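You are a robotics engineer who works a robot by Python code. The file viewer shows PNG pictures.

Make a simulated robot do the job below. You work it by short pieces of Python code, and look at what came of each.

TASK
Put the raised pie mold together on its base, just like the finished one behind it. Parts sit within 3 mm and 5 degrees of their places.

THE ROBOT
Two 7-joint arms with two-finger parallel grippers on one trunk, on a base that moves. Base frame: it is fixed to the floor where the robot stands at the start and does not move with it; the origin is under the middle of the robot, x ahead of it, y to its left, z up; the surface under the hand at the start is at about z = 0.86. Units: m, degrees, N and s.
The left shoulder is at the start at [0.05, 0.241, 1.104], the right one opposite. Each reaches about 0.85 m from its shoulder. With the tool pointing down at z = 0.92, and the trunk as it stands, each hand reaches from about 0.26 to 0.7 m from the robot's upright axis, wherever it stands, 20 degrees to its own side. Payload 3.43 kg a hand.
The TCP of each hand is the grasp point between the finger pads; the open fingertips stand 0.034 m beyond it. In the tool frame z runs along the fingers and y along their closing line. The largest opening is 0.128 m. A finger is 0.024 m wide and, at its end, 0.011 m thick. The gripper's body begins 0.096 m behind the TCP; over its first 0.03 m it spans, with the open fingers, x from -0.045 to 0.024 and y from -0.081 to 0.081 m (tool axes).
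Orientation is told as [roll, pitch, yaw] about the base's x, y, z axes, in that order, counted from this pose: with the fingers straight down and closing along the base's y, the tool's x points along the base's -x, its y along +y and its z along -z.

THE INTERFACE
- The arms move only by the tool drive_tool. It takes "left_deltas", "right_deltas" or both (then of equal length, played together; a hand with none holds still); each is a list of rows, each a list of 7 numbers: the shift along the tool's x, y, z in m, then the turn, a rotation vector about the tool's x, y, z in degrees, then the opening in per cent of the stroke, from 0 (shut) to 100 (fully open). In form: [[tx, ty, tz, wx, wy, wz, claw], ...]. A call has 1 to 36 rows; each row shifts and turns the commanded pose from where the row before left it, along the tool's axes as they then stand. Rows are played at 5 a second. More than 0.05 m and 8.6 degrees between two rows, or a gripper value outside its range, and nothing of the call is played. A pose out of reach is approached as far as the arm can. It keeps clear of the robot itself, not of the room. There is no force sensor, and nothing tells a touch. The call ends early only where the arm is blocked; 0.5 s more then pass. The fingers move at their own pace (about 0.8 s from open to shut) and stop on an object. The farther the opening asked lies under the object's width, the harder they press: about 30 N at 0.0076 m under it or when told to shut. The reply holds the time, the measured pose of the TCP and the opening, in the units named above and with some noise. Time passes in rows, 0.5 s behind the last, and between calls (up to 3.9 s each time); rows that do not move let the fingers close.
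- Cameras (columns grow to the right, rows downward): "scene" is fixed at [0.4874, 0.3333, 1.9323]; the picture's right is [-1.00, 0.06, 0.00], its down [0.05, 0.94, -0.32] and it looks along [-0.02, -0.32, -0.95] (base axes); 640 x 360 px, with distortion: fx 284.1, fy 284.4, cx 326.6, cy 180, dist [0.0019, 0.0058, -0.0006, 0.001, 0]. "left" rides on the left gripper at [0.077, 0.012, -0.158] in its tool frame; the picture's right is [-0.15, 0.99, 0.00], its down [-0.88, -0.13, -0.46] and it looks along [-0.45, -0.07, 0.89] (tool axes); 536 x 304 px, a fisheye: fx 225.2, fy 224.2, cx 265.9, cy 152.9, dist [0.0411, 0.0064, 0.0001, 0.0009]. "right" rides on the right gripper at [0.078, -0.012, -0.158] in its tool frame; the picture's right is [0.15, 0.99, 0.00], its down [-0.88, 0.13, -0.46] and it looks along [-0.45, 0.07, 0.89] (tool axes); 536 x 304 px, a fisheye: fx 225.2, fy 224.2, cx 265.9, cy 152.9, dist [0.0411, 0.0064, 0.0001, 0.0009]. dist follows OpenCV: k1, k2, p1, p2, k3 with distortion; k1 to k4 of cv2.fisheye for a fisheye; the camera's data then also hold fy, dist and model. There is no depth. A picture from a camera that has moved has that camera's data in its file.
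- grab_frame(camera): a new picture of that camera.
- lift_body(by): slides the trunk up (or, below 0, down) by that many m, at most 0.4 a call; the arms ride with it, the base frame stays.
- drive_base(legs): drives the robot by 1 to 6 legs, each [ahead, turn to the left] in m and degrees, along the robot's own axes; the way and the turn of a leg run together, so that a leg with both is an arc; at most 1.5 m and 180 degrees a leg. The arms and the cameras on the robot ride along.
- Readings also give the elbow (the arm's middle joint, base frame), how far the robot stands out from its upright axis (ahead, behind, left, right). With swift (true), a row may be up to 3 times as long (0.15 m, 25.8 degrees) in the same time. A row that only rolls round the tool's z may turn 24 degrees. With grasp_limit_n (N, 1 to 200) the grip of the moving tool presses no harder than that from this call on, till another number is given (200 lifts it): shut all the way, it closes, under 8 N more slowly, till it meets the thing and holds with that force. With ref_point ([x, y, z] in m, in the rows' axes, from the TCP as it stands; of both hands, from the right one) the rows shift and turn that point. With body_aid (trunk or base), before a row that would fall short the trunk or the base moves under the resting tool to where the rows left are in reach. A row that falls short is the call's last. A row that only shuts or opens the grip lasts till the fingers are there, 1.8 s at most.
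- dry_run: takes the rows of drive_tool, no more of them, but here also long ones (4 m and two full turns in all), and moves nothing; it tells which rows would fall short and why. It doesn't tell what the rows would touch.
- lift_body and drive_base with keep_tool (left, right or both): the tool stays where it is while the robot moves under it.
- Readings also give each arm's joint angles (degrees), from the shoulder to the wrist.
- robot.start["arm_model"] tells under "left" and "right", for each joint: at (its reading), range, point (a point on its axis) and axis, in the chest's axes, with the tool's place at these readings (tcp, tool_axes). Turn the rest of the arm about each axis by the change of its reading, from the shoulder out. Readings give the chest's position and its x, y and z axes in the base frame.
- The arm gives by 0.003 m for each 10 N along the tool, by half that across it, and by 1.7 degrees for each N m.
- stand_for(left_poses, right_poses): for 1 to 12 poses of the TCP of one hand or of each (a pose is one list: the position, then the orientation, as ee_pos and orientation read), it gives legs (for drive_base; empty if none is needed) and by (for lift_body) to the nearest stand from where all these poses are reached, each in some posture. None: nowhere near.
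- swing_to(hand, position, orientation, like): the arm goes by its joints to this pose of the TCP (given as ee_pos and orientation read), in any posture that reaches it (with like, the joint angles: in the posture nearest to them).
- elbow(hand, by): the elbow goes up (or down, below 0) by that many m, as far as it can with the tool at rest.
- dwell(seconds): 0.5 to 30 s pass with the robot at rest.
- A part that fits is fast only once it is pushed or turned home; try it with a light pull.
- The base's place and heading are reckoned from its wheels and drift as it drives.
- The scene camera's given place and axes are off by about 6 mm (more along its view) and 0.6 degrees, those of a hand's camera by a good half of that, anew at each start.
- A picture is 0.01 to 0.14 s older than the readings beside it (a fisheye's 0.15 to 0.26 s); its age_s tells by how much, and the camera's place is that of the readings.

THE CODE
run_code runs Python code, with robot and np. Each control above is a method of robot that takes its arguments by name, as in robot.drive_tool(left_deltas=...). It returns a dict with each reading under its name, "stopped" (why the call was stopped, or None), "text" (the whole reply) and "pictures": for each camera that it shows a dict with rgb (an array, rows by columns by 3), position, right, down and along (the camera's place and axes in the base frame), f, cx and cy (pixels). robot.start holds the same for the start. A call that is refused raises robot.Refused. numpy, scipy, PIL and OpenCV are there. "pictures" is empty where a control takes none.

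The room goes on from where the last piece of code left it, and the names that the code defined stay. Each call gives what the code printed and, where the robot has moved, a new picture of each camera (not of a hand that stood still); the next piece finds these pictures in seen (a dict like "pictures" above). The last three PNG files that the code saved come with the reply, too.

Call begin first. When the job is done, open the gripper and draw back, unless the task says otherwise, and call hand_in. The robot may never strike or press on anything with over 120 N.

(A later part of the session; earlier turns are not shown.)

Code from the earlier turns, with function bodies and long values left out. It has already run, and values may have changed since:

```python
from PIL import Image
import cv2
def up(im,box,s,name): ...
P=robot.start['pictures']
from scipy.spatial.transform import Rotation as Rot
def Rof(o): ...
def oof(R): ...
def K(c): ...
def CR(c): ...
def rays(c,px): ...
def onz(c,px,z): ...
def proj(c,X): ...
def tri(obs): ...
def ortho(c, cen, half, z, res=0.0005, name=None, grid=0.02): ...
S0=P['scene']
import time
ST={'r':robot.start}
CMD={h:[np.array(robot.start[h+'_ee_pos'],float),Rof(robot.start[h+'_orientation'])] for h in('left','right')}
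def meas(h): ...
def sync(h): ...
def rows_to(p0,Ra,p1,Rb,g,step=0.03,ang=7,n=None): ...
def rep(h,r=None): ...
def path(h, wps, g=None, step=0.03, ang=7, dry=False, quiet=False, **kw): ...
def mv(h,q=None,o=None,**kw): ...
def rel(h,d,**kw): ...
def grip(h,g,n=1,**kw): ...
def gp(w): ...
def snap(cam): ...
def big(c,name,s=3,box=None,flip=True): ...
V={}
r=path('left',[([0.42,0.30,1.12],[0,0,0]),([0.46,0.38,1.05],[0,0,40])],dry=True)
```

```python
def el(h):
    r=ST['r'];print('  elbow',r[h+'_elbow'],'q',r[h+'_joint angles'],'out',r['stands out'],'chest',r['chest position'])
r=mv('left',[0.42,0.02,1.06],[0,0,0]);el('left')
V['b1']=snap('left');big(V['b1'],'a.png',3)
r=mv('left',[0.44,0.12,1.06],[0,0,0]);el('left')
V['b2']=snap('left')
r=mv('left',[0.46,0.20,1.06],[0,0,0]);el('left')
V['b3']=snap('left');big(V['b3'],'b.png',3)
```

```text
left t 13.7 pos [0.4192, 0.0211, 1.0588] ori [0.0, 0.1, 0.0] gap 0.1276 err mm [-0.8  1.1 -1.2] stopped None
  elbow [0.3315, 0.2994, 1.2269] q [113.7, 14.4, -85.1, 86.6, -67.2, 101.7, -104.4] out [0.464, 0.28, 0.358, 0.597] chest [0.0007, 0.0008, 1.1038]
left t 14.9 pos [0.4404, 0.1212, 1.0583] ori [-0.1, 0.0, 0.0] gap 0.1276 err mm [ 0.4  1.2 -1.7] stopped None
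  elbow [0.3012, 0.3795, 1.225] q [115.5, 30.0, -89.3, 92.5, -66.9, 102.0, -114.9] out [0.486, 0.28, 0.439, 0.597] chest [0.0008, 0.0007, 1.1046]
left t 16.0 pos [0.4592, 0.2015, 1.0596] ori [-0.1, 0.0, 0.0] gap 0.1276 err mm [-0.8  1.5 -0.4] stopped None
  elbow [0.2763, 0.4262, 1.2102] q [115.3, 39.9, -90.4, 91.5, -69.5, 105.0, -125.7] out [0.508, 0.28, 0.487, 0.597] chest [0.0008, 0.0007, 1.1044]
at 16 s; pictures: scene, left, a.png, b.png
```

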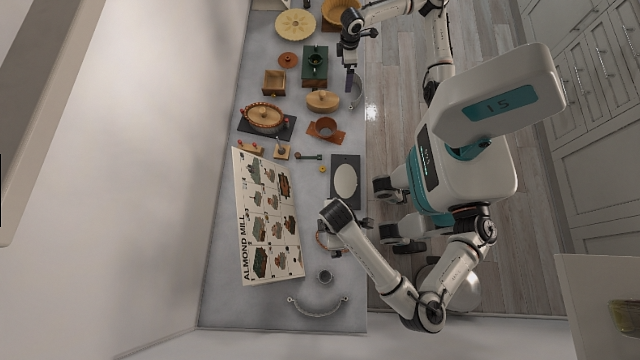

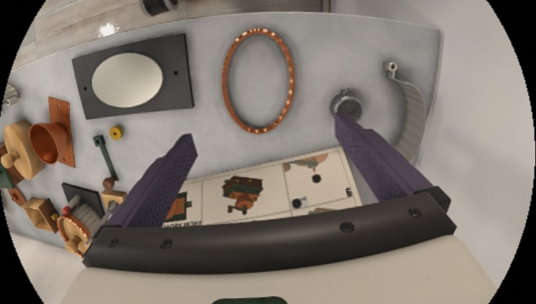

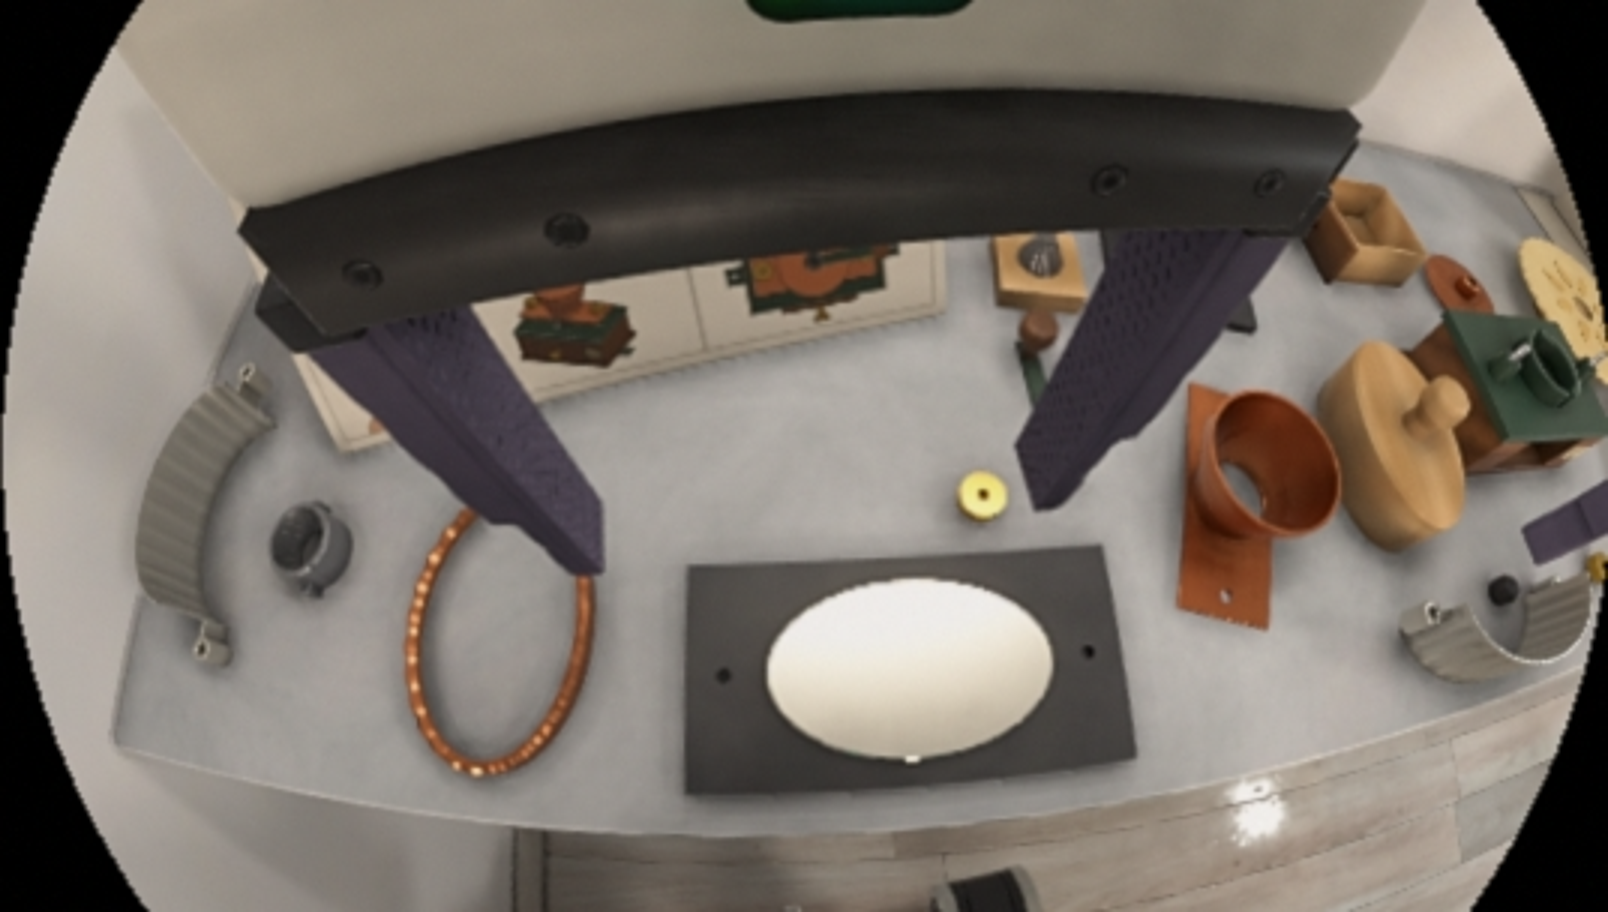

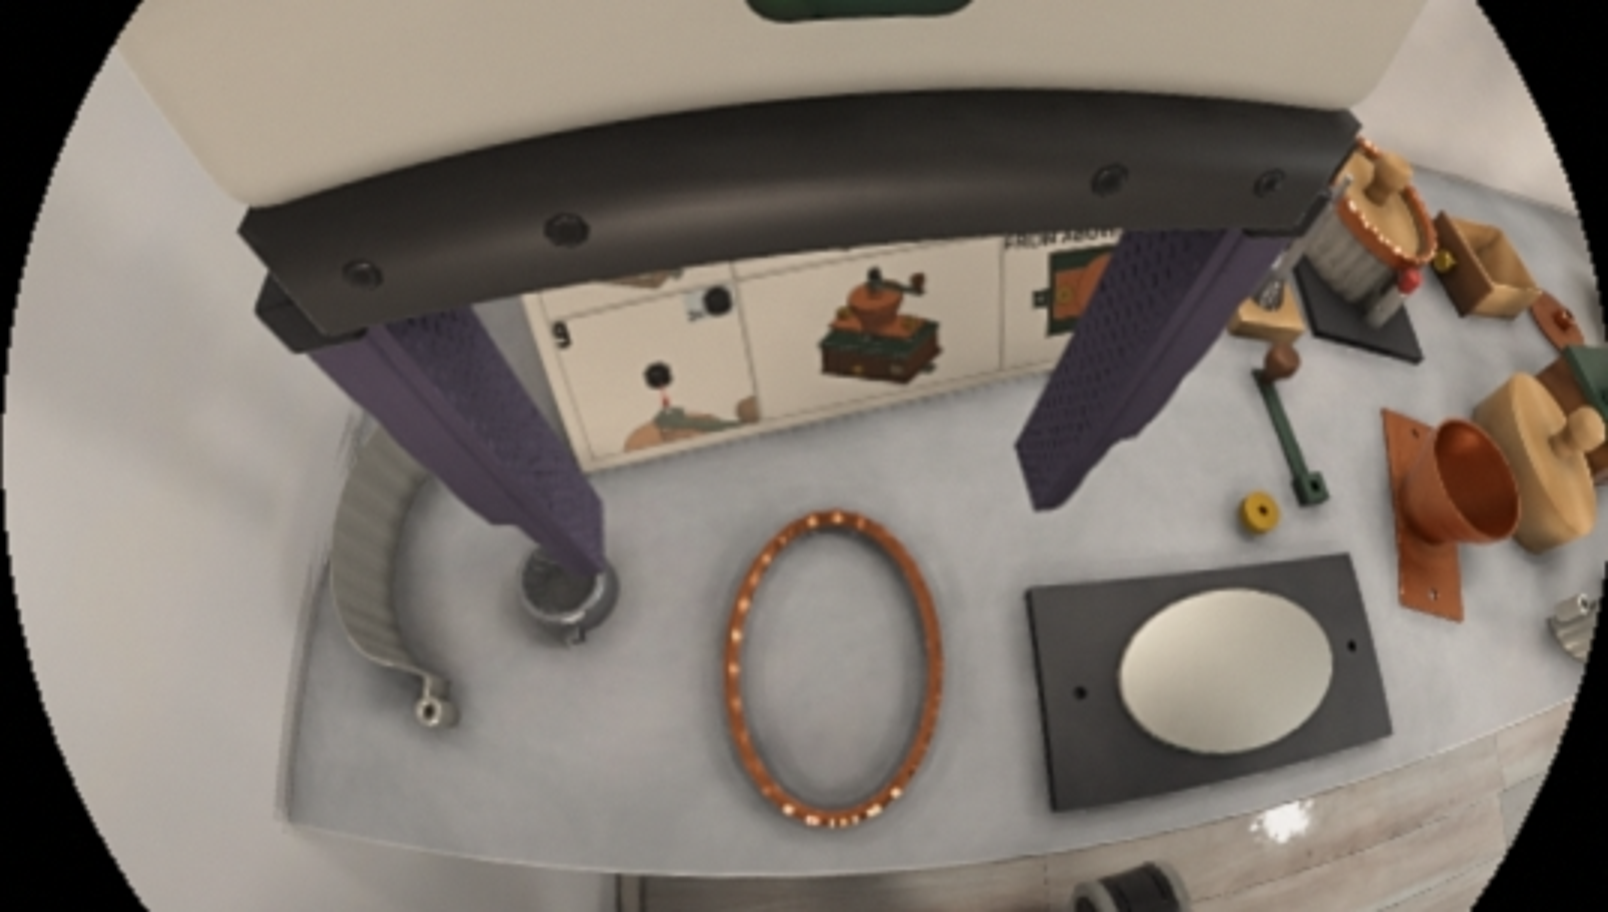

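```python
def zoom(c,cen,half=30,s=12,name=None,marks=None,gamma=1.0,grid=True):
    # unflipped crop with pixel ticks
    if np.isscalar(half): half=(half,half)
    x0,y0=int(round(cen[0]))-half[0],int(round(cen[1]))-half[1]
    W,H=2*half[0]*s,2*half[1]*s
    M=np.array([[1/s,0,x0],[0,1/s,y0]],float)
    im=cv2.warpAffine(c['rgb'],M,(W,H),flags=cv2.INTER_CUBIC|cv2.WARP_INVERSE_MAP)
    if gamma!=1: im=(255*(im/255.)**gamma).astype(np.uint8)
    im=np.ascontiguousarray(im)
    if grid:
      for x in range(x0,x0+2*half[0]):
        if x%10==0: cv2.line(im,((x-x0)*s,0),((x-x0)*s,8),(255,255,0),1);cv2.putText(im,str(x),((x-x0)*s-12,20),0,0.4,(255,255,0),1)
      for y in range(y0,y0+2*half[1]):
        if y%10==0: cv2.line(im,(0,(y-y0)*s),(8,(y-y0)*s),(255,255,0),1);cv2.putText(im,str(y),(10,(y-y0)*s+4),0,0.4,(255,255,0),1)
    if marks is not None:
        for m in np.array(marks).reshape(-1,2):
            cv2.circle(im,(int(round((m[0]-x0)*s)),int(round((m[1]-y0)*s))),1 if len(marks)>20 else 2,(0,255,0),-1)
    if name: Image.fromarray(im).save(name)
    return im
def tile(ims,name,cols=3):
    H=max(i.shape[0] for i in ims);W=max(i.shape[1] for i in ims);rows=(len(ims)+cols-1)//cols
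    out=np.zeros((rows*H,cols*W,3),np.uint8)
    for k,i in enumerate(ims): out[(k//cols)*H:(k//cols)*H+i.shape[0],(k%cols)*W:(k%cols)*W+i.shape[1]]=i
    Image.fromarray(out).save(name)
V['b0']=P['left'];V['r0']=P['right']
tile([zoom(V[k],proj(V[k],[0.51,0.42,0.89])[0],(40,60),8) for k in('b1','b2','b3')],'a.png')
tile([zoom(V[k],proj(V[k],[0.32,-0.44,0.89])[0],(45,35),9) for k in('b0','b1')],'b.png',2)
def unf(px,s=3): return (535.5-(px[0]+.5)/s+0.0,303.5-(px[1]+.5)/s)
print(tri([(V['b1'],unf((117,745))),(V['b3'],unf((283,820))),(V['b0'],unf((195,695)))]))
print(onz(V['b3'],[unf((283,820)),unf((310,600)),unf((350,440))],0.86))
print(onz(S0,[(366,332),(280,330),(199,327)],0.86))
```

```text
(array([0.3672, 0.5365, 0.8459]), [array([0.4, 1.2]), array([-0.9,  0.4]), array([ 0.3, -1.3])])
[[0.3669 0.5264 0.86  ]
 [0.5042 0.5132 0.86  ]
 [0.6182 0.4989 0.86  ]]
[[0.3651 0.514  0.86  ]
 [0.6545 0.4915 0.86  ]
 [0.9285 0.4665 0.86  ]]
at 16 s; pictures: a.png, b.png
```

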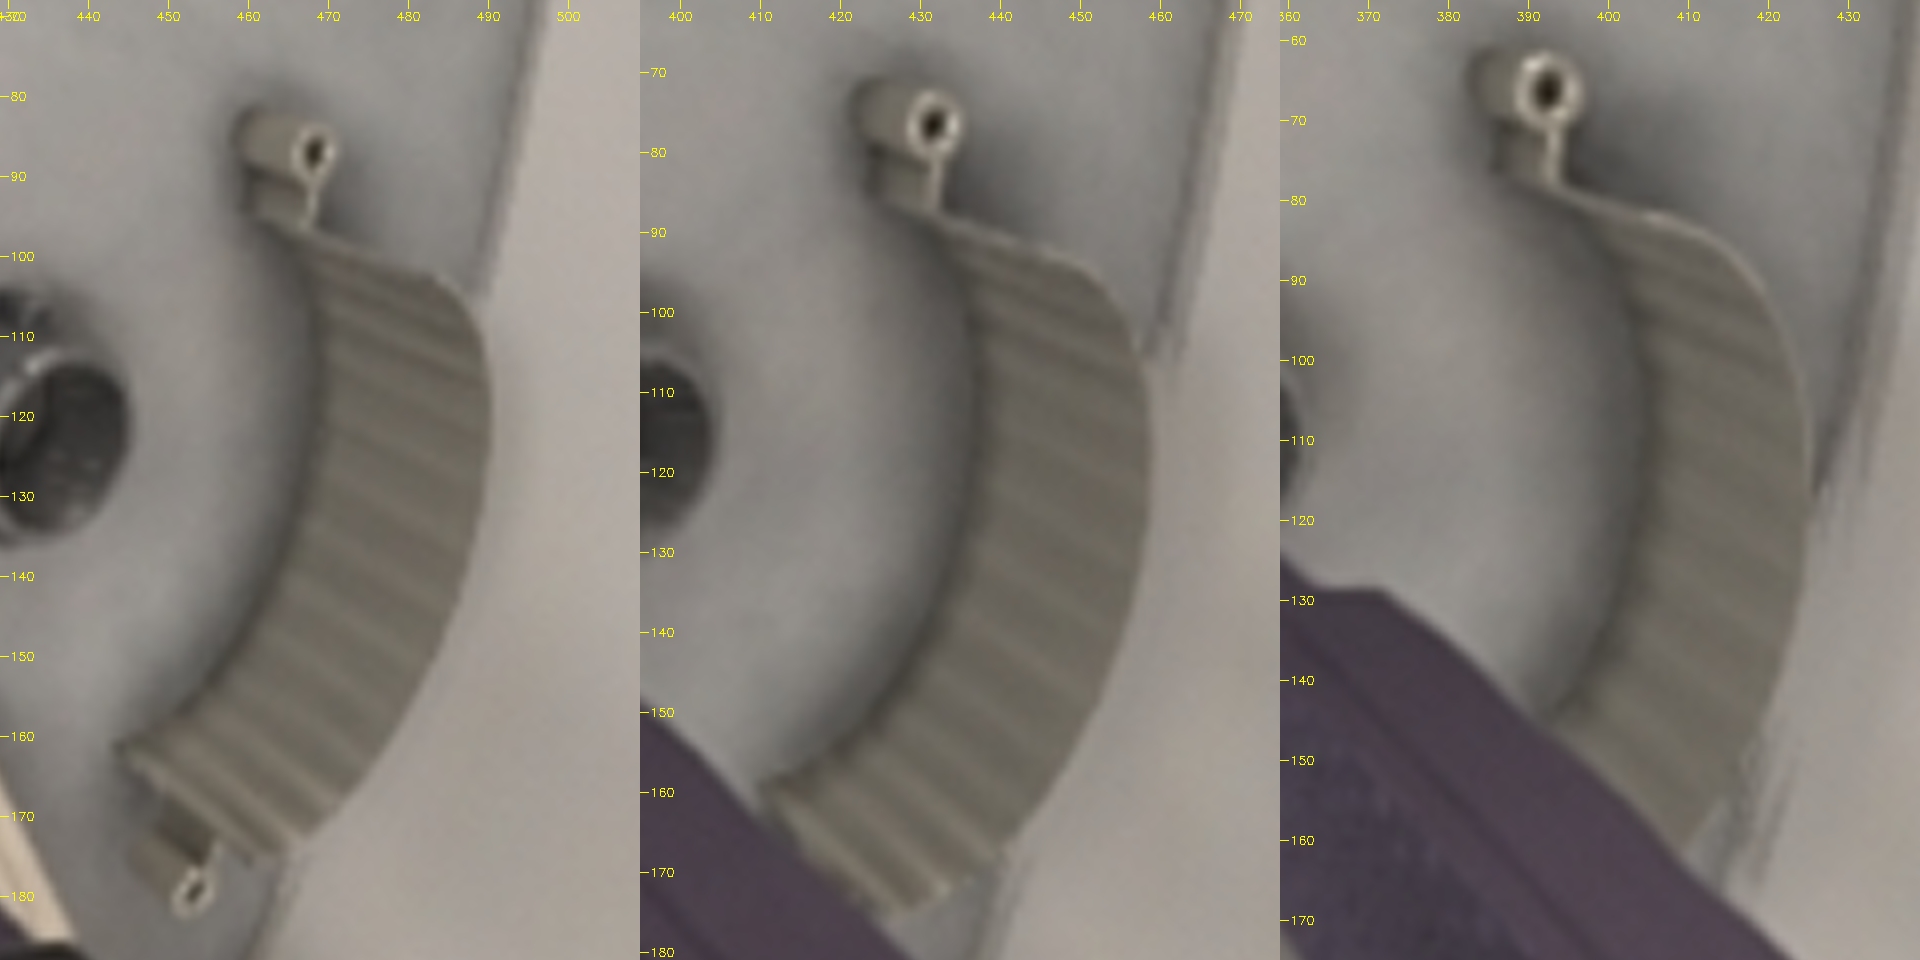

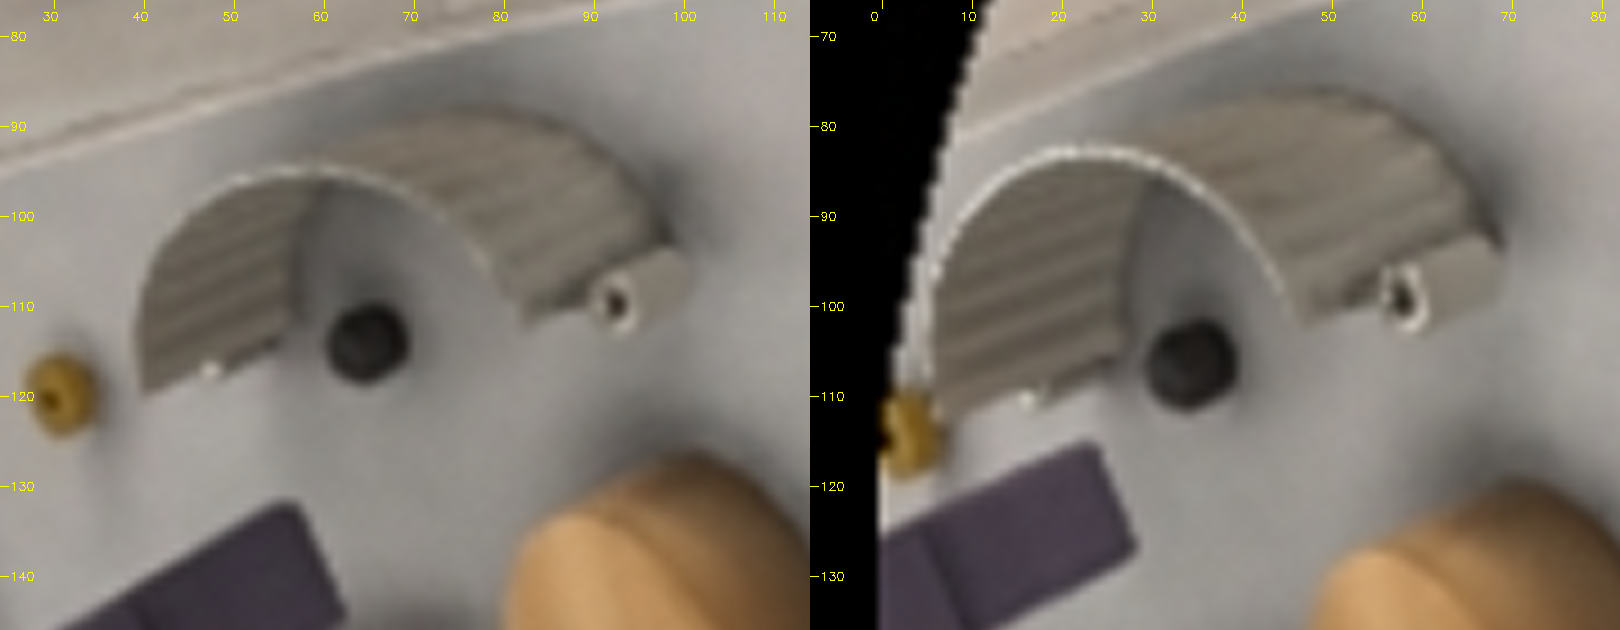

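```python
print('L near',tri([(V['b1'],(468.3,87.0)),(V['b2'],(431.5,76.6)),(V['b3'],(392.5,66.3))]))
print('R left',tri([(V['b0'],(92.3,109.6)),(V['b1'],(58,99.3)),(V['r1'],unf((548,551))),(V['r0'],unf((732,621)))]))
print('R right',tri([(V['r1'],unf((989,680))),(V['r0'],unf((1083,710)))]))
print('R left',tri([(V['r1'],unf((548,551))),(V['r0'],unf((732,621)))]))
print('holeL',tri([(V['b0'],unf((729,620))),(V['b1'],unf((723,675))),(V['b3'],unf((1080,692)))]))
print('holeR',tri([(V['b0'],unf((1024,605))),(V['b1'],unf((1088,651))),(V['b3'],unf((1351,646)))]))
print('L far',tri([(V['b1'],(453,179.5)),(V['b0'],unf((318,376))),(S0,(289.4,299.2))]))
```

```text
L near (array([0.4289, 0.4093, 0.8799]), [array([0. , 0.5]), array([-0.2, -0.4]), array([ 0.2, -0.2])])
R left (array([ 0.3347, -0.3367,  0.916 ]), [array([0.4, 1. ]), array([ 0. , -0.1]), array([ 1.6, -0.1]), array([-1.2, -1.2])])
R right (array([ 0.315 , -0.5154,  0.8971]), [array([-0.1,  0.3]), array([ 0.1, -0.2])])
R left (array([ 0.3386, -0.3328,  0.9036]), [array([-0.1,  0.1]), array([ 0. , -0.1])])
holeL (array([0.3952, 0.0682, 0.8748]), [array([-0.1,  0.2]), array([0.1, 0.1]), array([ 0. , -0.3])])
holeR (array([ 0.3741, -0.121 ,  0.8765]), [array([-0.1,  0.3]), array([ 0. , -0.3]), array([ 0., -0.])])
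L far (array([0.6174, 0.393 , 0.9073]), [array([ 0.5, -0.4]), array([ 0.2, -0.5]), array([-0.6, -0.4])])
at 16 s; pictures: none, as the robot has not moved
```

```python
from scipy.optimize import least_squares
AM=robot.start['arm_model']
def fk(h,q,chest=None):
    m=AM[h];R=np.eye(3);t=np.zeros(3);pts=[]
    for i in range(7):
        p=np.array(m['point'][i]);a=np.array(m['axis'][i]);a=a/np.linalg.norm(a)
        pts.append(R@p+t)
        Ri=Rot.from_rotvec(a*np.radians(q[i]-m['at'][i])).as_matrix()
        t=t+R@(p-Ri@p);R=R@Ri
    c=np.array([0,0,1.1044]) if chest is None else np.array(chest)
    return R@np.array(m['tcp'])+t+c,R@np.array(m['tool_axes']).T,np.array(pts)+c
def iks(h,p,R,n=30,chest=None,seed=0,q0=None):
    rg=np.array(AM[h]['range']);rs=np.random.RandomState(seed);out=[]
    def f(q):
        a,b,_=fk(h,q,chest);return np.r_[(a-p)*100,Rot.from_matrix(b.T@R).as_rotvec()*20]
    for k in range(n):
        s0=rg[:,0]+rs.rand(7)*(rg[:,1]-rg[:,0]) if q0 is None else np.clip(np.array(q0)+rs.randn(7)*25,rg[:,0]+1,rg[:,1]-1)
        s=least_squares(f,s0,bounds=(rg[:,0],rg[:,1]),max_nfev=60)
        if s.cost<1e-3: out.append((s.x,fk(h,s.x,chest)[2]))
    return out
for h in('left','right'):
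    a,b,pts=fk(h,ST['r'][h+'_joint angles']);print(a,oof(b),pts[3],ST['r'][h+'_ee_pos'],ST['r'][h+'_elbow'])
t=time.time()
for q,pts in sorted(iks('left',np.array([0.50,0.43,0.93]),Rof([-15,0,0]),25),key=lambda s:s[1][3][1]): print(np.round(q),pts[3],pts[5])
print(time.time()-t)
```

```text
[0.4594 0.2015 1.0598] [-0.1421  0.1682  0.0064] [0.2767 0.4247 1.2113] [0.4592, 0.2015, 1.0596] [0.2763, 0.4262, 1.2102]
[ 0.3501 -0.44    1.001 ] [ 0.1191 -0.1017  0.0253] [ 0.0625 -0.5284  1.222 ] [0.3503, -0.441, 0.9996] [0.0656, -0.5262, 1.2219]
[  92.   -6.   83.   72.  -83. -111.  -64.] [0.3601 0.2278 1.1187] [0.5    0.4911 1.158 ]
[116.  -1. 120.  72.  62.  86. 120.] [0.3329 0.2525 1.2323] [0.5001 0.491  1.158 ]
[-45. 131.  20.  72. 144. -73.  -6.] [0.2114 0.4696 1.2396] [0.5001 0.4911 1.158 ]
[-47. 128.  26.  72. 139. -75.  -3.] [0.2079 0.4784 1.2279] [0.5001 0.4911 1.158 ]
[-47. 128.  26.  72. 139. -75.  -3.] [0.2078 0.4788 1.2274] [0.5001 0.4911 1.158 ]
[  64.   55.  -34.   72.   79. -114.   10.] [0.225  0.4887 1.0365] [0.5    0.4911 1.1579]
[  68.   58.  -43.   72.  -95.  110. -169.] [0.2189 0.4964 1.0515] [0.5001 0.491  1.158 ]
[  71.   60.  -50.   72.   88. -107.   11.] [0.215  0.501  1.0628] [0.5001 0.4911 1.158 ]
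[  74.   61.  -54.   72.  -89.  106. -169.] [0.2128 0.5035 1.07  ] [0.5001 0.491  1.158 ]
[-66. 118.  63.  72. 117. -87.   6.] [0.1997 0.5071 1.1624] [0.4999 0.4909 1.158 ]
[ 104.   64. -101.   72.  -70.   91. -172.] [0.2005 0.5108 1.1383] [0.4999 0.4909 1.158 ]
6.297826051712036
at 16 s; pictures: none, as the robot has not moved
```

```python
def view(h,name,wait=0.5):
    r=robot.dwell(seconds=wait);ST['r']=r
    r=robot.grab_frame(camera=h);c=r['pictures'][h];c=dict(c);c['hand']=h
    c['tcp']=np.array(r[h+'_ee_pos'] if h+'_ee_pos' in r else ST['r'][h+'_ee_pos']);c['Rt']=Rof(r[h+'_orientation'] if h+'_ee_pos' in r else ST['r'][h+'_orientation'])
    c['cmd']=[CMD[h][0].copy(),CMD[h][1].copy()]
    V[name]=c;return c
poses=[([0.45,0.08,1.04],[0,0,0]),([0.44,-0.02,0.98],[0,0,0]),([0.44,-0.02,1.00],[0,15,-35]),([0.42,-0.04,1.00],[-20,0,-70]),([0.44,-0.02,1.0],[0,-25,-45])]
for i,(p,o) in enumerate(poses):
    r=mv('left',p,o,dry=True)
    if 'every row' not in r['text']: continue
    mv('left',p,o);el('left');view('left','cl%d'%i)
    if ST['r']['stands out'][2]>0.48: break
print(V['cl0'].keys())
tile([V[k]['rgb'] for k in V if k.startswith('cl')],'a.png')
```

```text
every row is in reach
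left t 17.4 pos [0.4517, 0.0788, 1.038] ori [0.1, 0.1, 0.1] gap 0.1276 err mm [ 1.7 -1.2 -2. ] stopped None
  elbow [0.3191, 0.3401, 1.221] q [113.5, 22.8, -90.7, 88.2, -68.4, 99.1, -113.0] out [0.497, 0.28, 0.402, 0.597] chest [0.0008, 0.0008, 1.1045]
every row is in reach
left t 19.1 pos [0.4422, -0.0186, 0.9778] ori [0.2, 0.1, 0.1] gap 0.1276 err mm [ 2.2  1.4 -2.2] stopped None
  elbow [0.3425, 0.2662, 1.1959] q [107.8, 8.0, -92.6, 82.9, -72.4, 92.3, -105.1] out [0.487, 0.28, 0.32, 0.597] chest [0.0008, 0.0008, 1.1045]
every row is in reach
left t 21.2 pos [0.4415, -0.0192, 0.9989] ori [-0.2, 15.2, -34.9] gap 0.1276 err mm [ 1.5  0.8 -1.1] stopped None
  elbow [0.3452, 0.206, 1.1926] q [107.3, -2.9, -92.4, 60.9, -65.3, 108.7, -149.0] out [0.543, 0.28, 0.294, 0.597] chest [0.0001, -0.0004, 1.1022]
left hand would fall short: row 6 (row 6: joint 6, 7 at its end (1 is at the shoulder); short by 0.002 m and 4.0 degrees; another posture of the arm reaches the last pose; with body_aid the robot looks for a place from which the rows are in reach)
every row is in reach
left t 23.3 pos [0.4412, -0.0197, 0.999] ori [-0.2, -25.3, -44.9] gap 0.1276 err mm [ 1.2  0.3 -1. ] stopped None
  elbow [0.3289, 0.3516, 1.1919] q [107.3, 24.0, -88.3, 108.8, -88.7, 74.0, -137.5] out [0.511, 0.28, 0.403, 0.597] chest [0.001, -0.0009, 1.1027]
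dict_keys(['position', 'right', 'down', 'along', 'f', 'cx', 'cy', 'fy', 'dist', 'model', 'age_s', 'rgb', 'hand', 'tcp', 'Rt', 'cmd'])
at 24 s; pictures: scene, left, a.png
```

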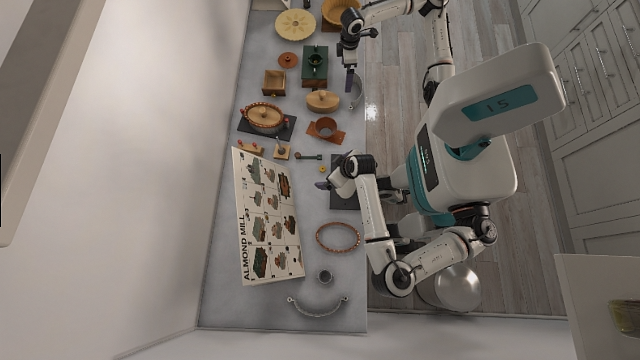

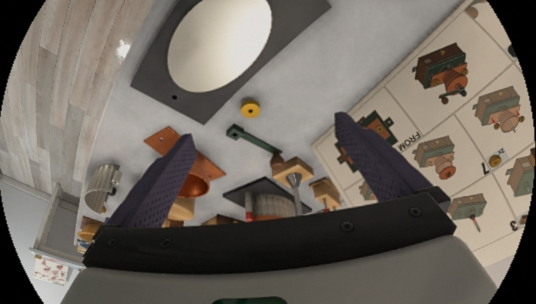

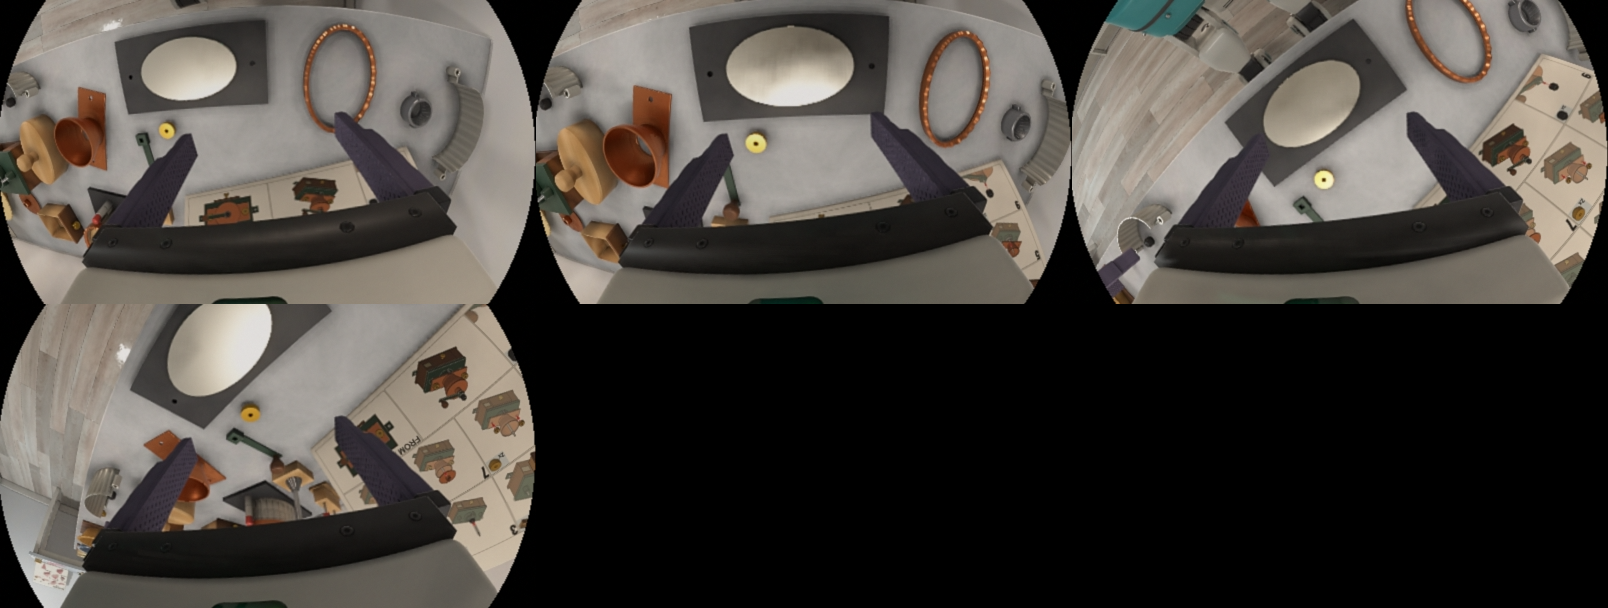

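```python
poses=[([0.42,0.0,1.02],[0,0,0]),([0.42,0.0,1.0],[0,-10,45]),([0.42,0.0,1.0],[0,0,90]),([0.42,-0.02,0.99],[0,20,90]),([0.40,0.0,1.0],[0,0,135]),([0.38,-0.02,1.0],[0,0,180]),([0.38,-0.02,0.97],[0,-15,180]),([0.42,0.0,1.0],[0,0,225]),([0.42,-0.02,1.0],[0,0,260])]
for i,(p,o) in enumerate(poses):
    r=mv('left',p,o,dry=True)
    if 'every row' not in r['text']: continue
    mv('left',p,o,quiet=True);el('left');view('left','cl%d'%(i+5))
    if ST['r']['stands out'][2]>0.47: break
tile([V[k]['rgb'] for k in V if k.startswith('cl')][4:],'a.png')
```

```text
every row is in reach
  elbow [0.3343, 0.2842, 1.2234] q [113.1, 11.9, -91.2, 87.7, -67.4, 94.7, -103.6] out [0.466, 0.28, 0.34, 0.597] chest [0.0002, -0.0002, 1.1035]
every row is in reach
  elbow [0.321, 0.2633, 1.2482] q [119.1, 7.6, -99.5, 91.7, -69.6, 90.6, -54.2] out [0.485, 0.28, 0.318, 0.597] chest [0.001, -0.0001, 1.1039]
every row is in reach
  elbow [0.3246, 0.2836, 1.2491] q [119.2, 11.5, -101.9, 89.6, -61.3, 85.3, -16.1] out [0.502, 0.28, 0.344, 0.597] chest [-0.0002, -0.0001, 1.1038]
every row is in reach
  elbow [0.3219, 0.3437, 1.2123] q [112.5, 22.9, -97.6, 98.8, -63.6, 69.4, -17.1] out [0.502, 0.28, 0.402, 0.597] chest [-0.0003, -0.0002, 1.1038]
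every row is in reach
  elbow [0.3039, 0.2807, 1.2781] q [125.7, 11.2, -107.7, 94.1, -55.1, 79.5, 29.0] out [0.469, 0.28, 0.343, 0.597] chest [-0.0003, -0.0001, 1.1035]
every row is in reach
  elbow [0.2829, 0.2559, 1.3063] q [132.2, 6.3, -113.0, 95.4, -47.9, 73.5, 74.1] out [0.481, 0.28, 0.315, 0.597] chest [-0.0003, -0.0002, 1.1035]
every row is in reach
  elbow [0.3165, 0.2531, 1.2586] q [121.5, 4.6, -113.3, 84.1, -41.3, 81.8, 65.6] out [0.523, 0.28, 0.312, 0.597] chest [-0.0004, -0.0002, 1.1035]
every row is in reach
  elbow [0.2722, 0.2504, 1.3209] q [136.3, 4.4, -123.5, 89.7, -40.1, 70.7, 106.8] out [0.506, 0.28, 0.311, 0.597] chest [-0.0003, -0.0003, 1.1033]
every row is in reach
  elbow [0.2565, 0.2119, 1.334] q [140.7, -2.7, -129.6, 86.4, -30.3, 67.7, 136.5] out [0.502, 0.28, 0.299, 0.597] chest [-0.0008, 0.0007, 1.1037]
at 43 s; pictures: scene, left, a.png
```

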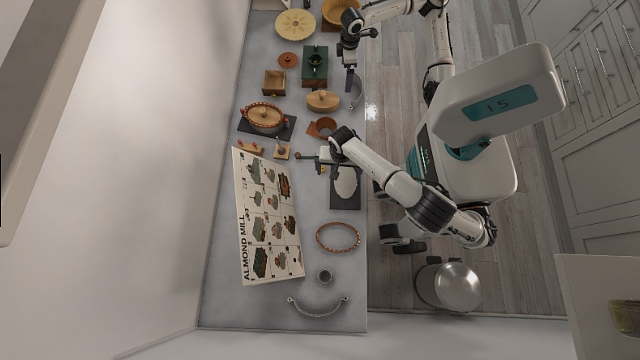

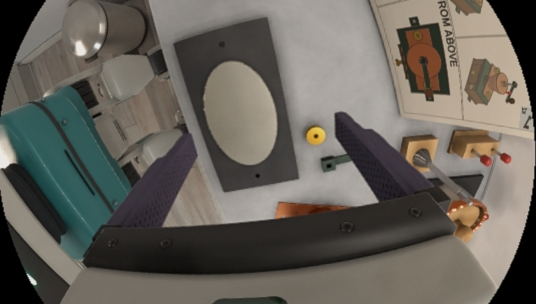

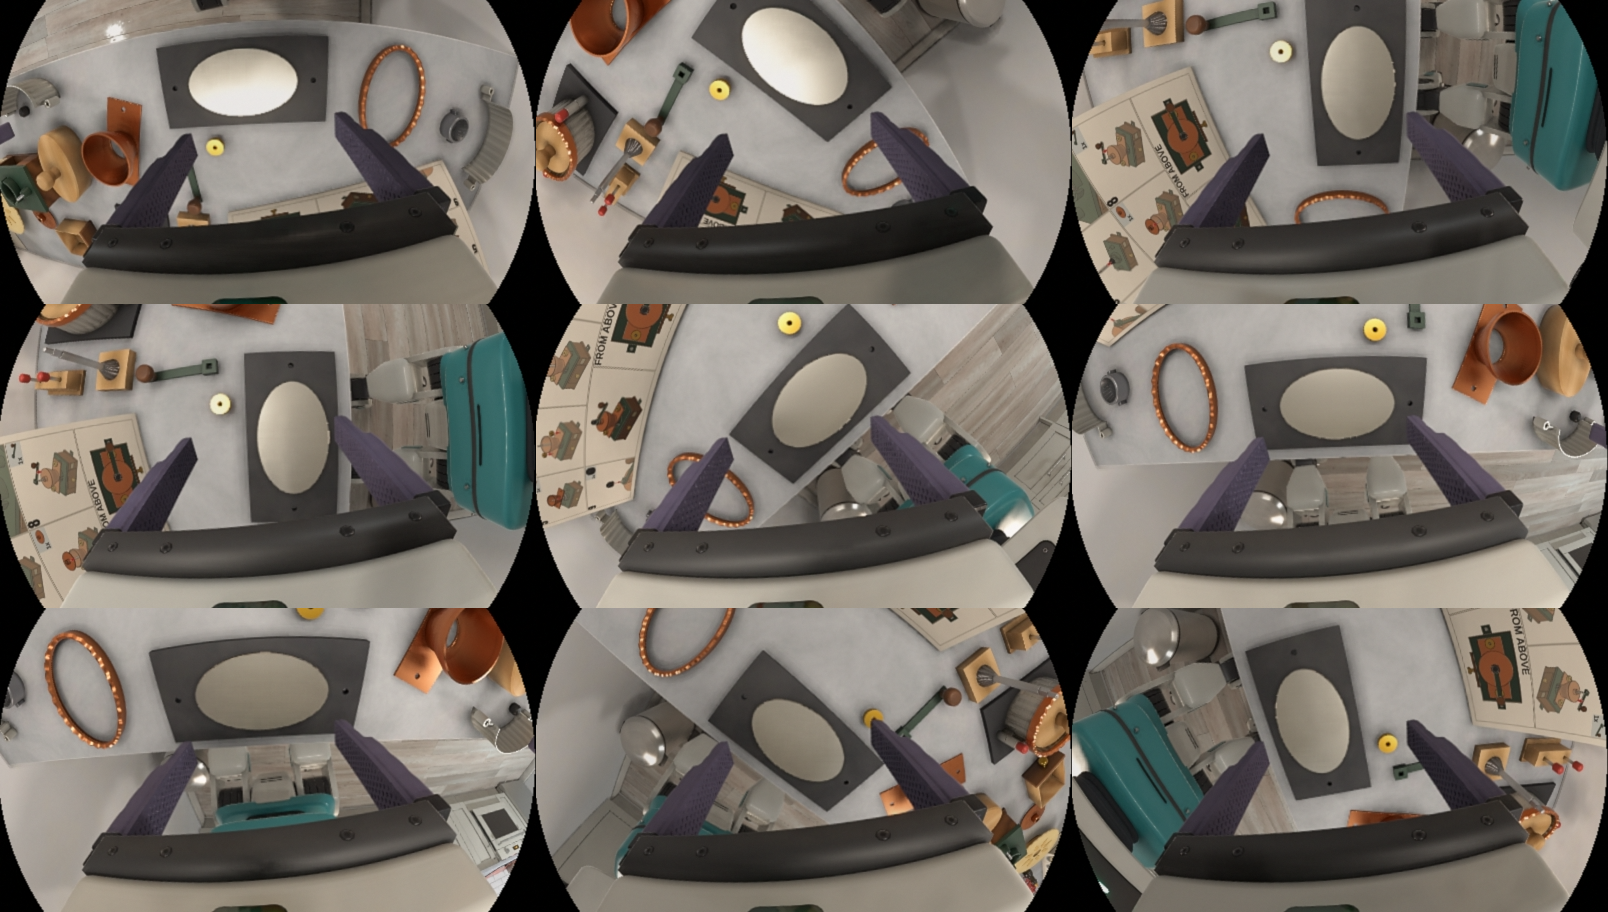

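```python
def gray(c): return c['rgb'].astype(np.float32).mean(2)
def blob(c,px,search=5,r=3.0,sgn=1,ch=None):
    g=gray(c) if ch is None else c['rgb'][...,ch].astype(np.float32)
    d=sgn*(cv2.GaussianBlur(g,(0,0),r*0.9)-cv2.GaussianBlur(g,(0,0),r*0.45))
    x,y=int(round(px[0])),int(round(px[1]))
    if x<search+3 or y<search+3 or x>g.shape[1]-search-4 or y>g.shape[0]-search-4: return None,0
    w=d[y-search:y+search+1,x-search:x+search+1];j,i=np.unravel_index(np.argmax(w),w.shape);x+=i-search;y+=j-search
    dx=(d[y,x+1]-d[y,x-1])/2;dy=(d[y+1,x]-d[y-1,x])/2
    Hh=np.array([[d[y,x+1]-2*d[y,x]+d[y,x-1],(d[y+1,x+1]-d[y+1,x-1]-d[y-1,x+1]+d[y-1,x-1])/4],[0,d[y+1,x]-2*d[y,x]+d[y-1,x]]]);Hh[1,0]=Hh[0,1]
    o=-np.linalg.solve(Hh,[dx,dy])
    if np.abs(o).max()>1: return None,0
    return np.array([x,y])+o,d[y,x]
print(tri([(V['b0'],unf((939,478))),(V['b1'],unf((983,494))),(V['b3'],unf((1262,510)))]))
print(tri([(V['b0'],unf((1007,457))),(V['b3'],unf((1313,485)))]))
F={'hL':[0.3952,0.0682,0.8748],'hR':[0.3741,-0.121,0.8765],'nut':tri([(V['b0'],unf((939,478))),(V['b1'],unf((983,494))),(V['b3'],unf((1262,510)))])[0],
   'Ln':[0.4289,0.4093,0.8799]}
for k in('b0','b1','b2','b3'): V[k]['hand']='left'
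for k in('r0','r1','m1','m2','m3'): V[k]['hand']='right'
OBS=[];ims=[]
for k in V:
    if V[k]['hand']!='left': continue
    for f in F:
        p0=proj(V[k],F[f])[0]
        p,s=blob(V[k],p0,5,3.0 if f[0]=='h' else 2.2)
        if p is not None and s>2.0:
            OBS.append((k,f,p)); im=zoom(V[k],p,8,8,marks=[p],grid=False,gamma=0.7);cv2.putText(im,k+' '+f,(2,12),0,0.45,(255,255,0),1);ims.append(im)
tile(ims,'a.png',12)
```

```text
(array([ 0.4711, -0.0842,  0.8799]), [array([-0.1,  0.4]), array([ 0.1, -0. ]), array([ 0. , -0.4])])
(array([ 0.4803, -0.1373,  0.8784]), [array([-0. ,  0.4]), array([ 0. , -0.4])])
at 43 s; pictures: a.png
```

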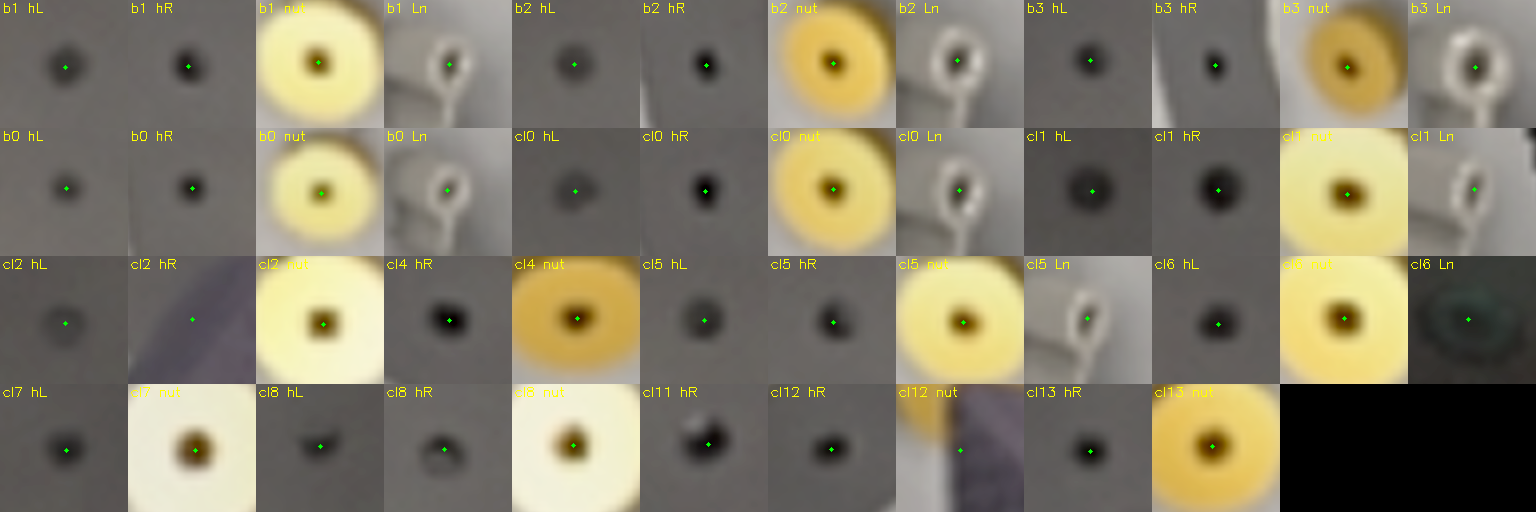

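```python
CAL={'left':np.zeros(6),'right':np.zeros(6),'scene':np.zeros(6)}
def cal(c,x=None):
    h=c.get('hand','scene');x=CAL[h] if x is None else x
    R=CR(c);d=dict(c);d['position']=np.array(c['position'])+R@x[:3]*1e-3
    R2=R@Rot.from_rotvec(np.radians(x[3:6])).as_matrix()
    d['right'],d['down'],d['along']=R2.T;return d
def C(k): return cal(V[k])
def BA(OBS,hands,verbose=True):
    fs=sorted({o[1] for o in OBS})
    x0=np.r_[np.concatenate([CAL[h] for h in hands]),np.concatenate([np.array(F[f])*1000 for f in fs])]
    n=6*len(hands)
    def res(x):
        cc={k:cal(V[k],x[6*hands.index(V[k]['hand']):][:6] if V[k]['hand'] in hands else None) for k in {o[0] for o in OBS}}
        r=[proj(cc[k],x[n+3*fs.index(f):][:3]/1000)[0]-p for k,f,p in OBS]
        pri=np.concatenate([np.r_[x[6*i:6*i+3]/5,x[6*i+3:6*i+6]/0.6] for i in range(len(hands))])*0.25
        return np.r_[np.concatenate(r),pri]
    s=least_squares(res,x0,loss='soft_l1',f_scale=0.4)
    sd=np.sqrt(np.diag(np.linalg.inv(s.jac.T@s.jac)))*0.25
    for i,h in enumerate(hands): CAL[h]=s.x[6*i:6*i+6];print(h,CAL[h],'sd',sd[6*i:6*i+6])
    for i,f in enumerate(fs): F[f]=s.x[n+3*i:][:3]/1000;print(f,F[f],sd[n+3*i:][:3])
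    r=s.fun[:2*len(OBS)].reshape(-1,2);print('rms',np.sqrt((r**2).mean()),'n',len(OBS))
    for o,e in zip(OBS,r):
        if np.abs(e).max()>0.6: print('  ',o[0],o[1],e)
    return r
bad={('cl2','hR'),('cl6','Ln'),('cl12','nut'),('cl8','hR'),('cl8','hL'),('cl11','hR')}
OBS=[o for o in OBS if o[:2] not in bad]
BA(OBS,['left'])
OBS=[];ims=[]
for k in V:
    if V[k]['hand']!='left': continue
    for f in F:
        p0=proj(C(k),F[f])[0]
        p,s=blob(V[k],p0,3,3.5 if f[0]=='h' else 2.2)
        if p is not None and s>1.5 and (k,f) not in bad and np.linalg.norm(p-p0)<2:
            OBS.append((k,f,p)); im=zoom(V[k],p,8,8,marks=[p],grid=False,gamma=0.7);cv2.putText(im,k+' '+f,(2,12),0,0.45,(255,255,0),1);ims.append(im)
tile(ims,'a.png',12)
BA(OBS,['left']);
```

```text
left [ 0.2818 -2.8468  7.1465 -0.3986  0.5731  0.2463] sd [0.5364 0.6577 0.6641 0.104  0.0938 0.0649]
Ln [0.4309 0.4078 0.8822] [0.5915 0.8159 1.4643]
hL [0.3986 0.0723 0.8701] [0.206  0.2587 0.8176]
hR [ 0.378  -0.1167  0.8689] [0.2408 0.5513 0.9868]
nut [ 0.4749 -0.0797  0.8731] [0.2308 0.2789 0.7519]
rms 0.34241740905274365 n 40
   b1 hL [0.7778 0.0748]
   b1 Ln [0.5696 0.6682]
   b2 nut [0.8472 0.1518]
   b3 hR [-0.6943  0.0945]
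   cl2 hL [0.0454 1.0031]
   cl12 hR [ 0.291  -1.1092]
left [ 0.657  -2.6323  6.7146 -0.3589  0.5275  0.2213] sd [0.3114 0.6044 0.5548 0.0966 0.0559 0.0583]
Ln [0.4305 0.4078 0.8824] [0.506  0.7313 0.9235]
hL [0.3984 0.0725 0.8703] [0.1446 0.204  0.6741]
hR [ 0.3777 -0.1168  0.869 ] [0.1984 0.3286 0.7497]
nut [ 0.4749 -0.0797  0.8731] [0.2008 0.2224 0.6846]
rms 0.4018006626935461 n 52
   b1 hL [0.8103 0.1008]
   b1 Ln [0.5827 0.6107]
   b2 hR [0.6151 0.1964]
   b2 nut [1.0085 0.1685]
   cl1 hR [-0.6585 -0.5369]
   cl2 hL [-0.0284  0.8042]
   cl7 hR [-0.4449  1.0313]
   cl9 hL [ 0.7607 -0.2374]
   cl10 nut [ 0.6302 -0.0405]
   cl11 hL [-0.9073  0.2516]
   cl12 hL [ 1.1888 -0.8271]
   cl12 hR [ 0.1543 -0.8647]
   cl13 hL [-0.8364  0.1207]
at 43 s; pictures: a.png
```

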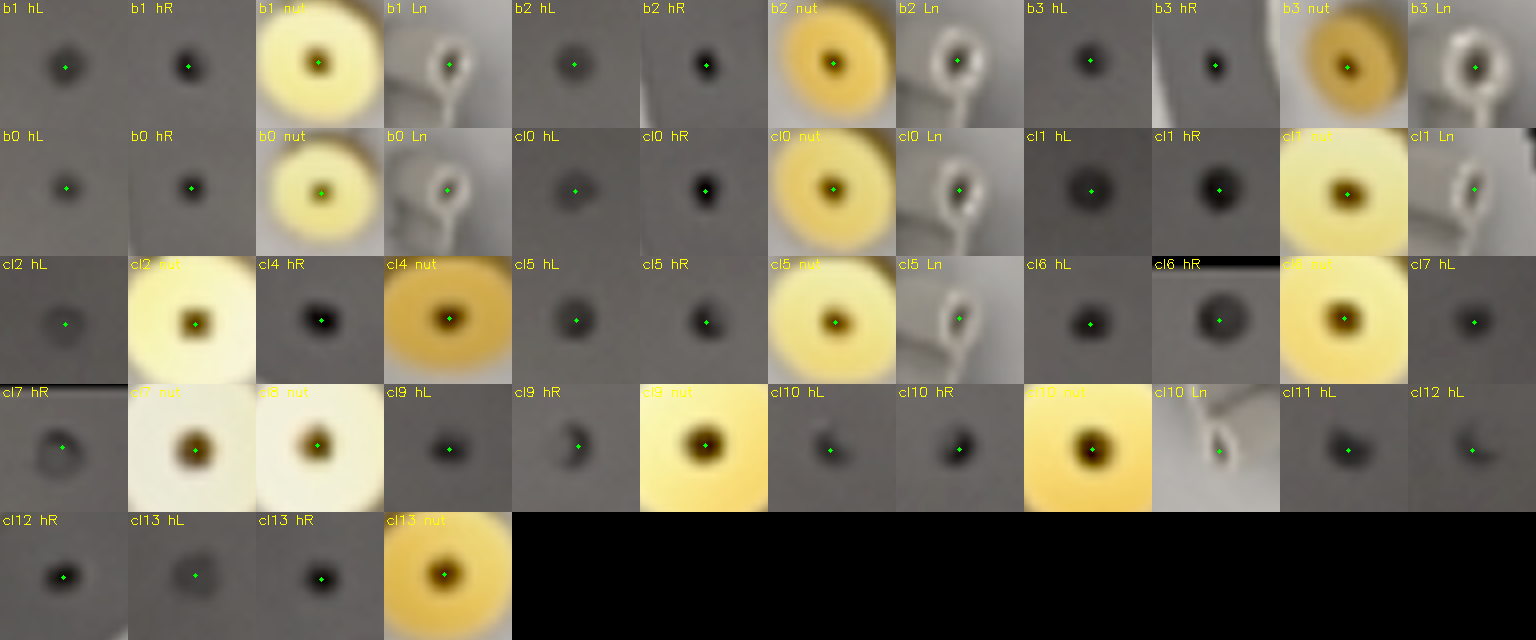

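```python
for i in range(5):
    r=robot.grab_frame(camera='left');c=r['pictures']['left'];print(r['time'],r['left_ee_pos'],r['left_orientation'],c['position'],c['along'],c['right'])
from scipy.ndimage import map_coordinates
def gripmask(c,k=None):
    return None
def edge_search(c,pts,pts2,rng=3,sign=0,minc=6,g=None):
    # pts: projected points; pts2: projected points offset toward 'outside' 
    if g is None: g=cv2.GaussianBlur(gray(c),(0,0),0.6)
    t=np.gradient(pts,axis=0);t/=np.linalg.norm(t,axis=1)[:,None]+1e-9
    n=np.c_[-t[:,1],t[:,0]];n*=np.sign(((pts2-pts)*n).sum(1))[:,None]
    s=np.arange(-rng-1,rng+1.01,0.25)
    Q=pts[:,None]+n[:,None]*s[None,:,None]
    prof=map_coordinates(g,[Q[...,1],Q[...,0]],order=3,mode='nearest')
    d=np.gradient(prof,axis=1)*4
    d=np.abs(d) if sign==0 else d*sign
    d[:,:4]=0;d[:,-4:]=0
    j=d.argmax(1);ii=np.arange(len(j));m=d[ii,j]
    jj=np.clip(j,1,len(s)-2)
    den=d[ii,jj-1]-2*d[ii,jj]+d[ii,jj+1];off=np.where(den<0,0.5*(d[ii,jj-1]-d[ii,jj+1])/np.minimum(den,-1e-9),0)
    e=pts+n*(s[jj]+off*0.25)[:,None]
    ok=(m>minc)&(j>4)&(j<len(s)-5)&(pts[:,0]>3)&(pts[:,1]>3)&(pts[:,0]<g.shape[1]-4)&(pts[:,1]<g.shape[0]-4)
    return e,n,ok
# mask of the open gripper in the left picture
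stack=np.array([V[k]['rgb'] for k in V if V[k]['hand']=='left']).astype(np.float32)
MASK={'left':np.zeros((304,536),np.uint8),'right':np.zeros((304,536),np.uint8)}
cv2.fillPoly(MASK['left'],[np.array([(70,304),(78,250),(100,222),(150,160),(186,129),(201,135),(202,160),(168,224),(270,214),(372,198),(330,140),(330,110),(348,108),(378,126),(440,185),(455,195),(462,236),(500,304)])],1)
cv2.fillPoly(MASK['right'],[np.array([(50,304),(85,212),(110,180),(160,130),(192,109),(203,115),(203,142),(167,197),(270,209),(357,213),(328,160),(331,130),(346,131),(372,152),(415,214),(435,247),(480,304)])],1)
def unmasked(c,e):
    m=MASK[c['hand']];x=np.clip(e[:,0].round().astype(int),0,535);y=np.clip(e[:,1].round().astype(int),0,303)
    return (m[y,x]==0)&(np.hypot(e[:,0]-266,e[:,1]-153)<255)
ortho(C('cl1'),(0.39,-0.02),(0.08,0.14),0.870,0.0002,'a.png');ortho(C('cl11'),(0.39,-0.02),(0.08,0.14),0.870,0.0002,'b.png');
```

```text
Traceback (most recent call last):
  File "code17", line 3, in <module>
    r=robot.grab_frame(camera='left');c=r['pictures']['left'];print(r['time'],r['left_ee_pos'],r['left_orientation'],c['position'],c['along'],c['right'])
                                                                    ~^^^^^^^^
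KeyError: 'time'
at 43 s; pictures: none, as the robot has not moved
```

```python
for i in range(5):
    r=robot.grab_frame(camera='left');c=r['pictures']['left'];print(c['position'],c['along'],c['right'])
for i in range(4):
    r=robot.dwell(seconds=0.5);print(r['left_ee_pos'],r['left_orientation'])
from scipy.ndimage import map_coordinates
def edge_search(c,pts,pts2,rng=3,sign=0,minc=6,g=None):
    # pts: projected points; pts2: projected points offset toward 'outside' 
    if g is None: g=cv2.GaussianBlur(gray(c),(0,0),0.6)
    t=np.gradient(pts,axis=0);t/=np.linalg.norm(t,axis=1)[:,None]+1e-9
    n=np.c_[-t[:,1],t[:,0]];n*=np.sign(((pts2-pts)*n).sum(1))[:,None]
    s=np.arange(-rng-1,rng+1.01,0.25)
    Q=pts[:,None]+n[:,None]*s[None,:,None]
    prof=map_coordinates(g,[Q[...,1],Q[...,0]],order=3,mode='nearest')
    d=np.gradient(prof,axis=1)*4
    d=np.abs(d) if sign==0 else d*sign
    d[:,:4]=0;d[:,-4:]=0
    j=d.argmax(1);ii=np.arange(len(j));m=d[ii,j]
    jj=np.clip(j,1,len(s)-2)
    den=d[ii,jj-1]-2*d[ii,jj]+d[ii,jj+1];off=np.where(den<0,0.5*(d[ii,jj-1]-d[ii,jj+1])/np.minimum(den,-1e-9),0)
    e=pts+n*(s[jj]+off*0.25)[:,None]
    ok=(m>minc)&(j>4)&(j<len(s)-5)&(pts[:,0]>3)&(pts[:,1]>3)&(pts[:,0]<g.shape[1]-4)&(pts[:,1]<g.shape[0]-4)
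    return e,n,ok
MASK={'left':np.zeros((304,536),np.uint8),'right':np.zeros((304,536),np.uint8)}
cv2.fillPoly(MASK['left'],[np.array([(70,304),(78,250),(100,222),(150,160),(186,129),(201,135),(202,160),(168,224),(270,214),(372,198),(330,140),(330,110),(348,108),(378,126),(440,185),(455,195),(462,236),(500,304)])],1)
cv2.fillPoly(MASK['right'],[np.array([(50,304),(85,212),(110,180),(160,130),(192,109),(203,115),(203,142),(167,197),(270,209),(357,213),(328,160),(331,130),(346,131),(372,152),(415,214),(435,247),(480,304)])],1)
def unmasked(c,e):
    m=MASK[c['hand']];x=np.clip(e[:,0].round().astype(int),0,535);y=np.clip(e[:,1].round().astype(int),0,303)
    return (m[y,x]==0)&(np.hypot(e[:,0]-266,e[:,1]-153)<255)
ortho(C('cl1'),(0.39,-0.02),(0.08,0.14),0.870,0.0002,'a.png');ortho(C('cl11'),(0.39,-0.02),(0.08,0.14),0.870,0.0002,'b.png');
```

```text
[0.4466 0.0547 1.1575] [-0.147  -0.4303 -0.8906] [ 0.9476 -0.3195 -0.0021]
[0.4466 0.0547 1.1575] [-0.147  -0.4303 -0.8906] [ 0.9476 -0.3195 -0.0021]
[0.4466 0.0547 1.1575] [-0.147  -0.4303 -0.8906] [ 0.9476 -0.3195 -0.0021]
[0.4466 0.0547 1.1575] [-0.147  -0.4303 -0.8906] [ 0.9476 -0.3195 -0.0021]
[0.4466 0.0547 1.1575] [-0.147  -0.4303 -0.8906] [ 0.9476 -0.3195 -0.0021]
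[0.421, -0.0193, 0.9997] [-0.1, 0.2, -100.2]
[0.421, -0.0193, 0.9998] [-0.1, 0.1, -100.2]
[0.421, -0.0193, 0.9998] [-0.1, 0.2, -100.2]
[0.421, -0.0193, 0.9998] [-0.1, 0.2, -100.2]
at 45 s; pictures: scene, a.png, b.png
```

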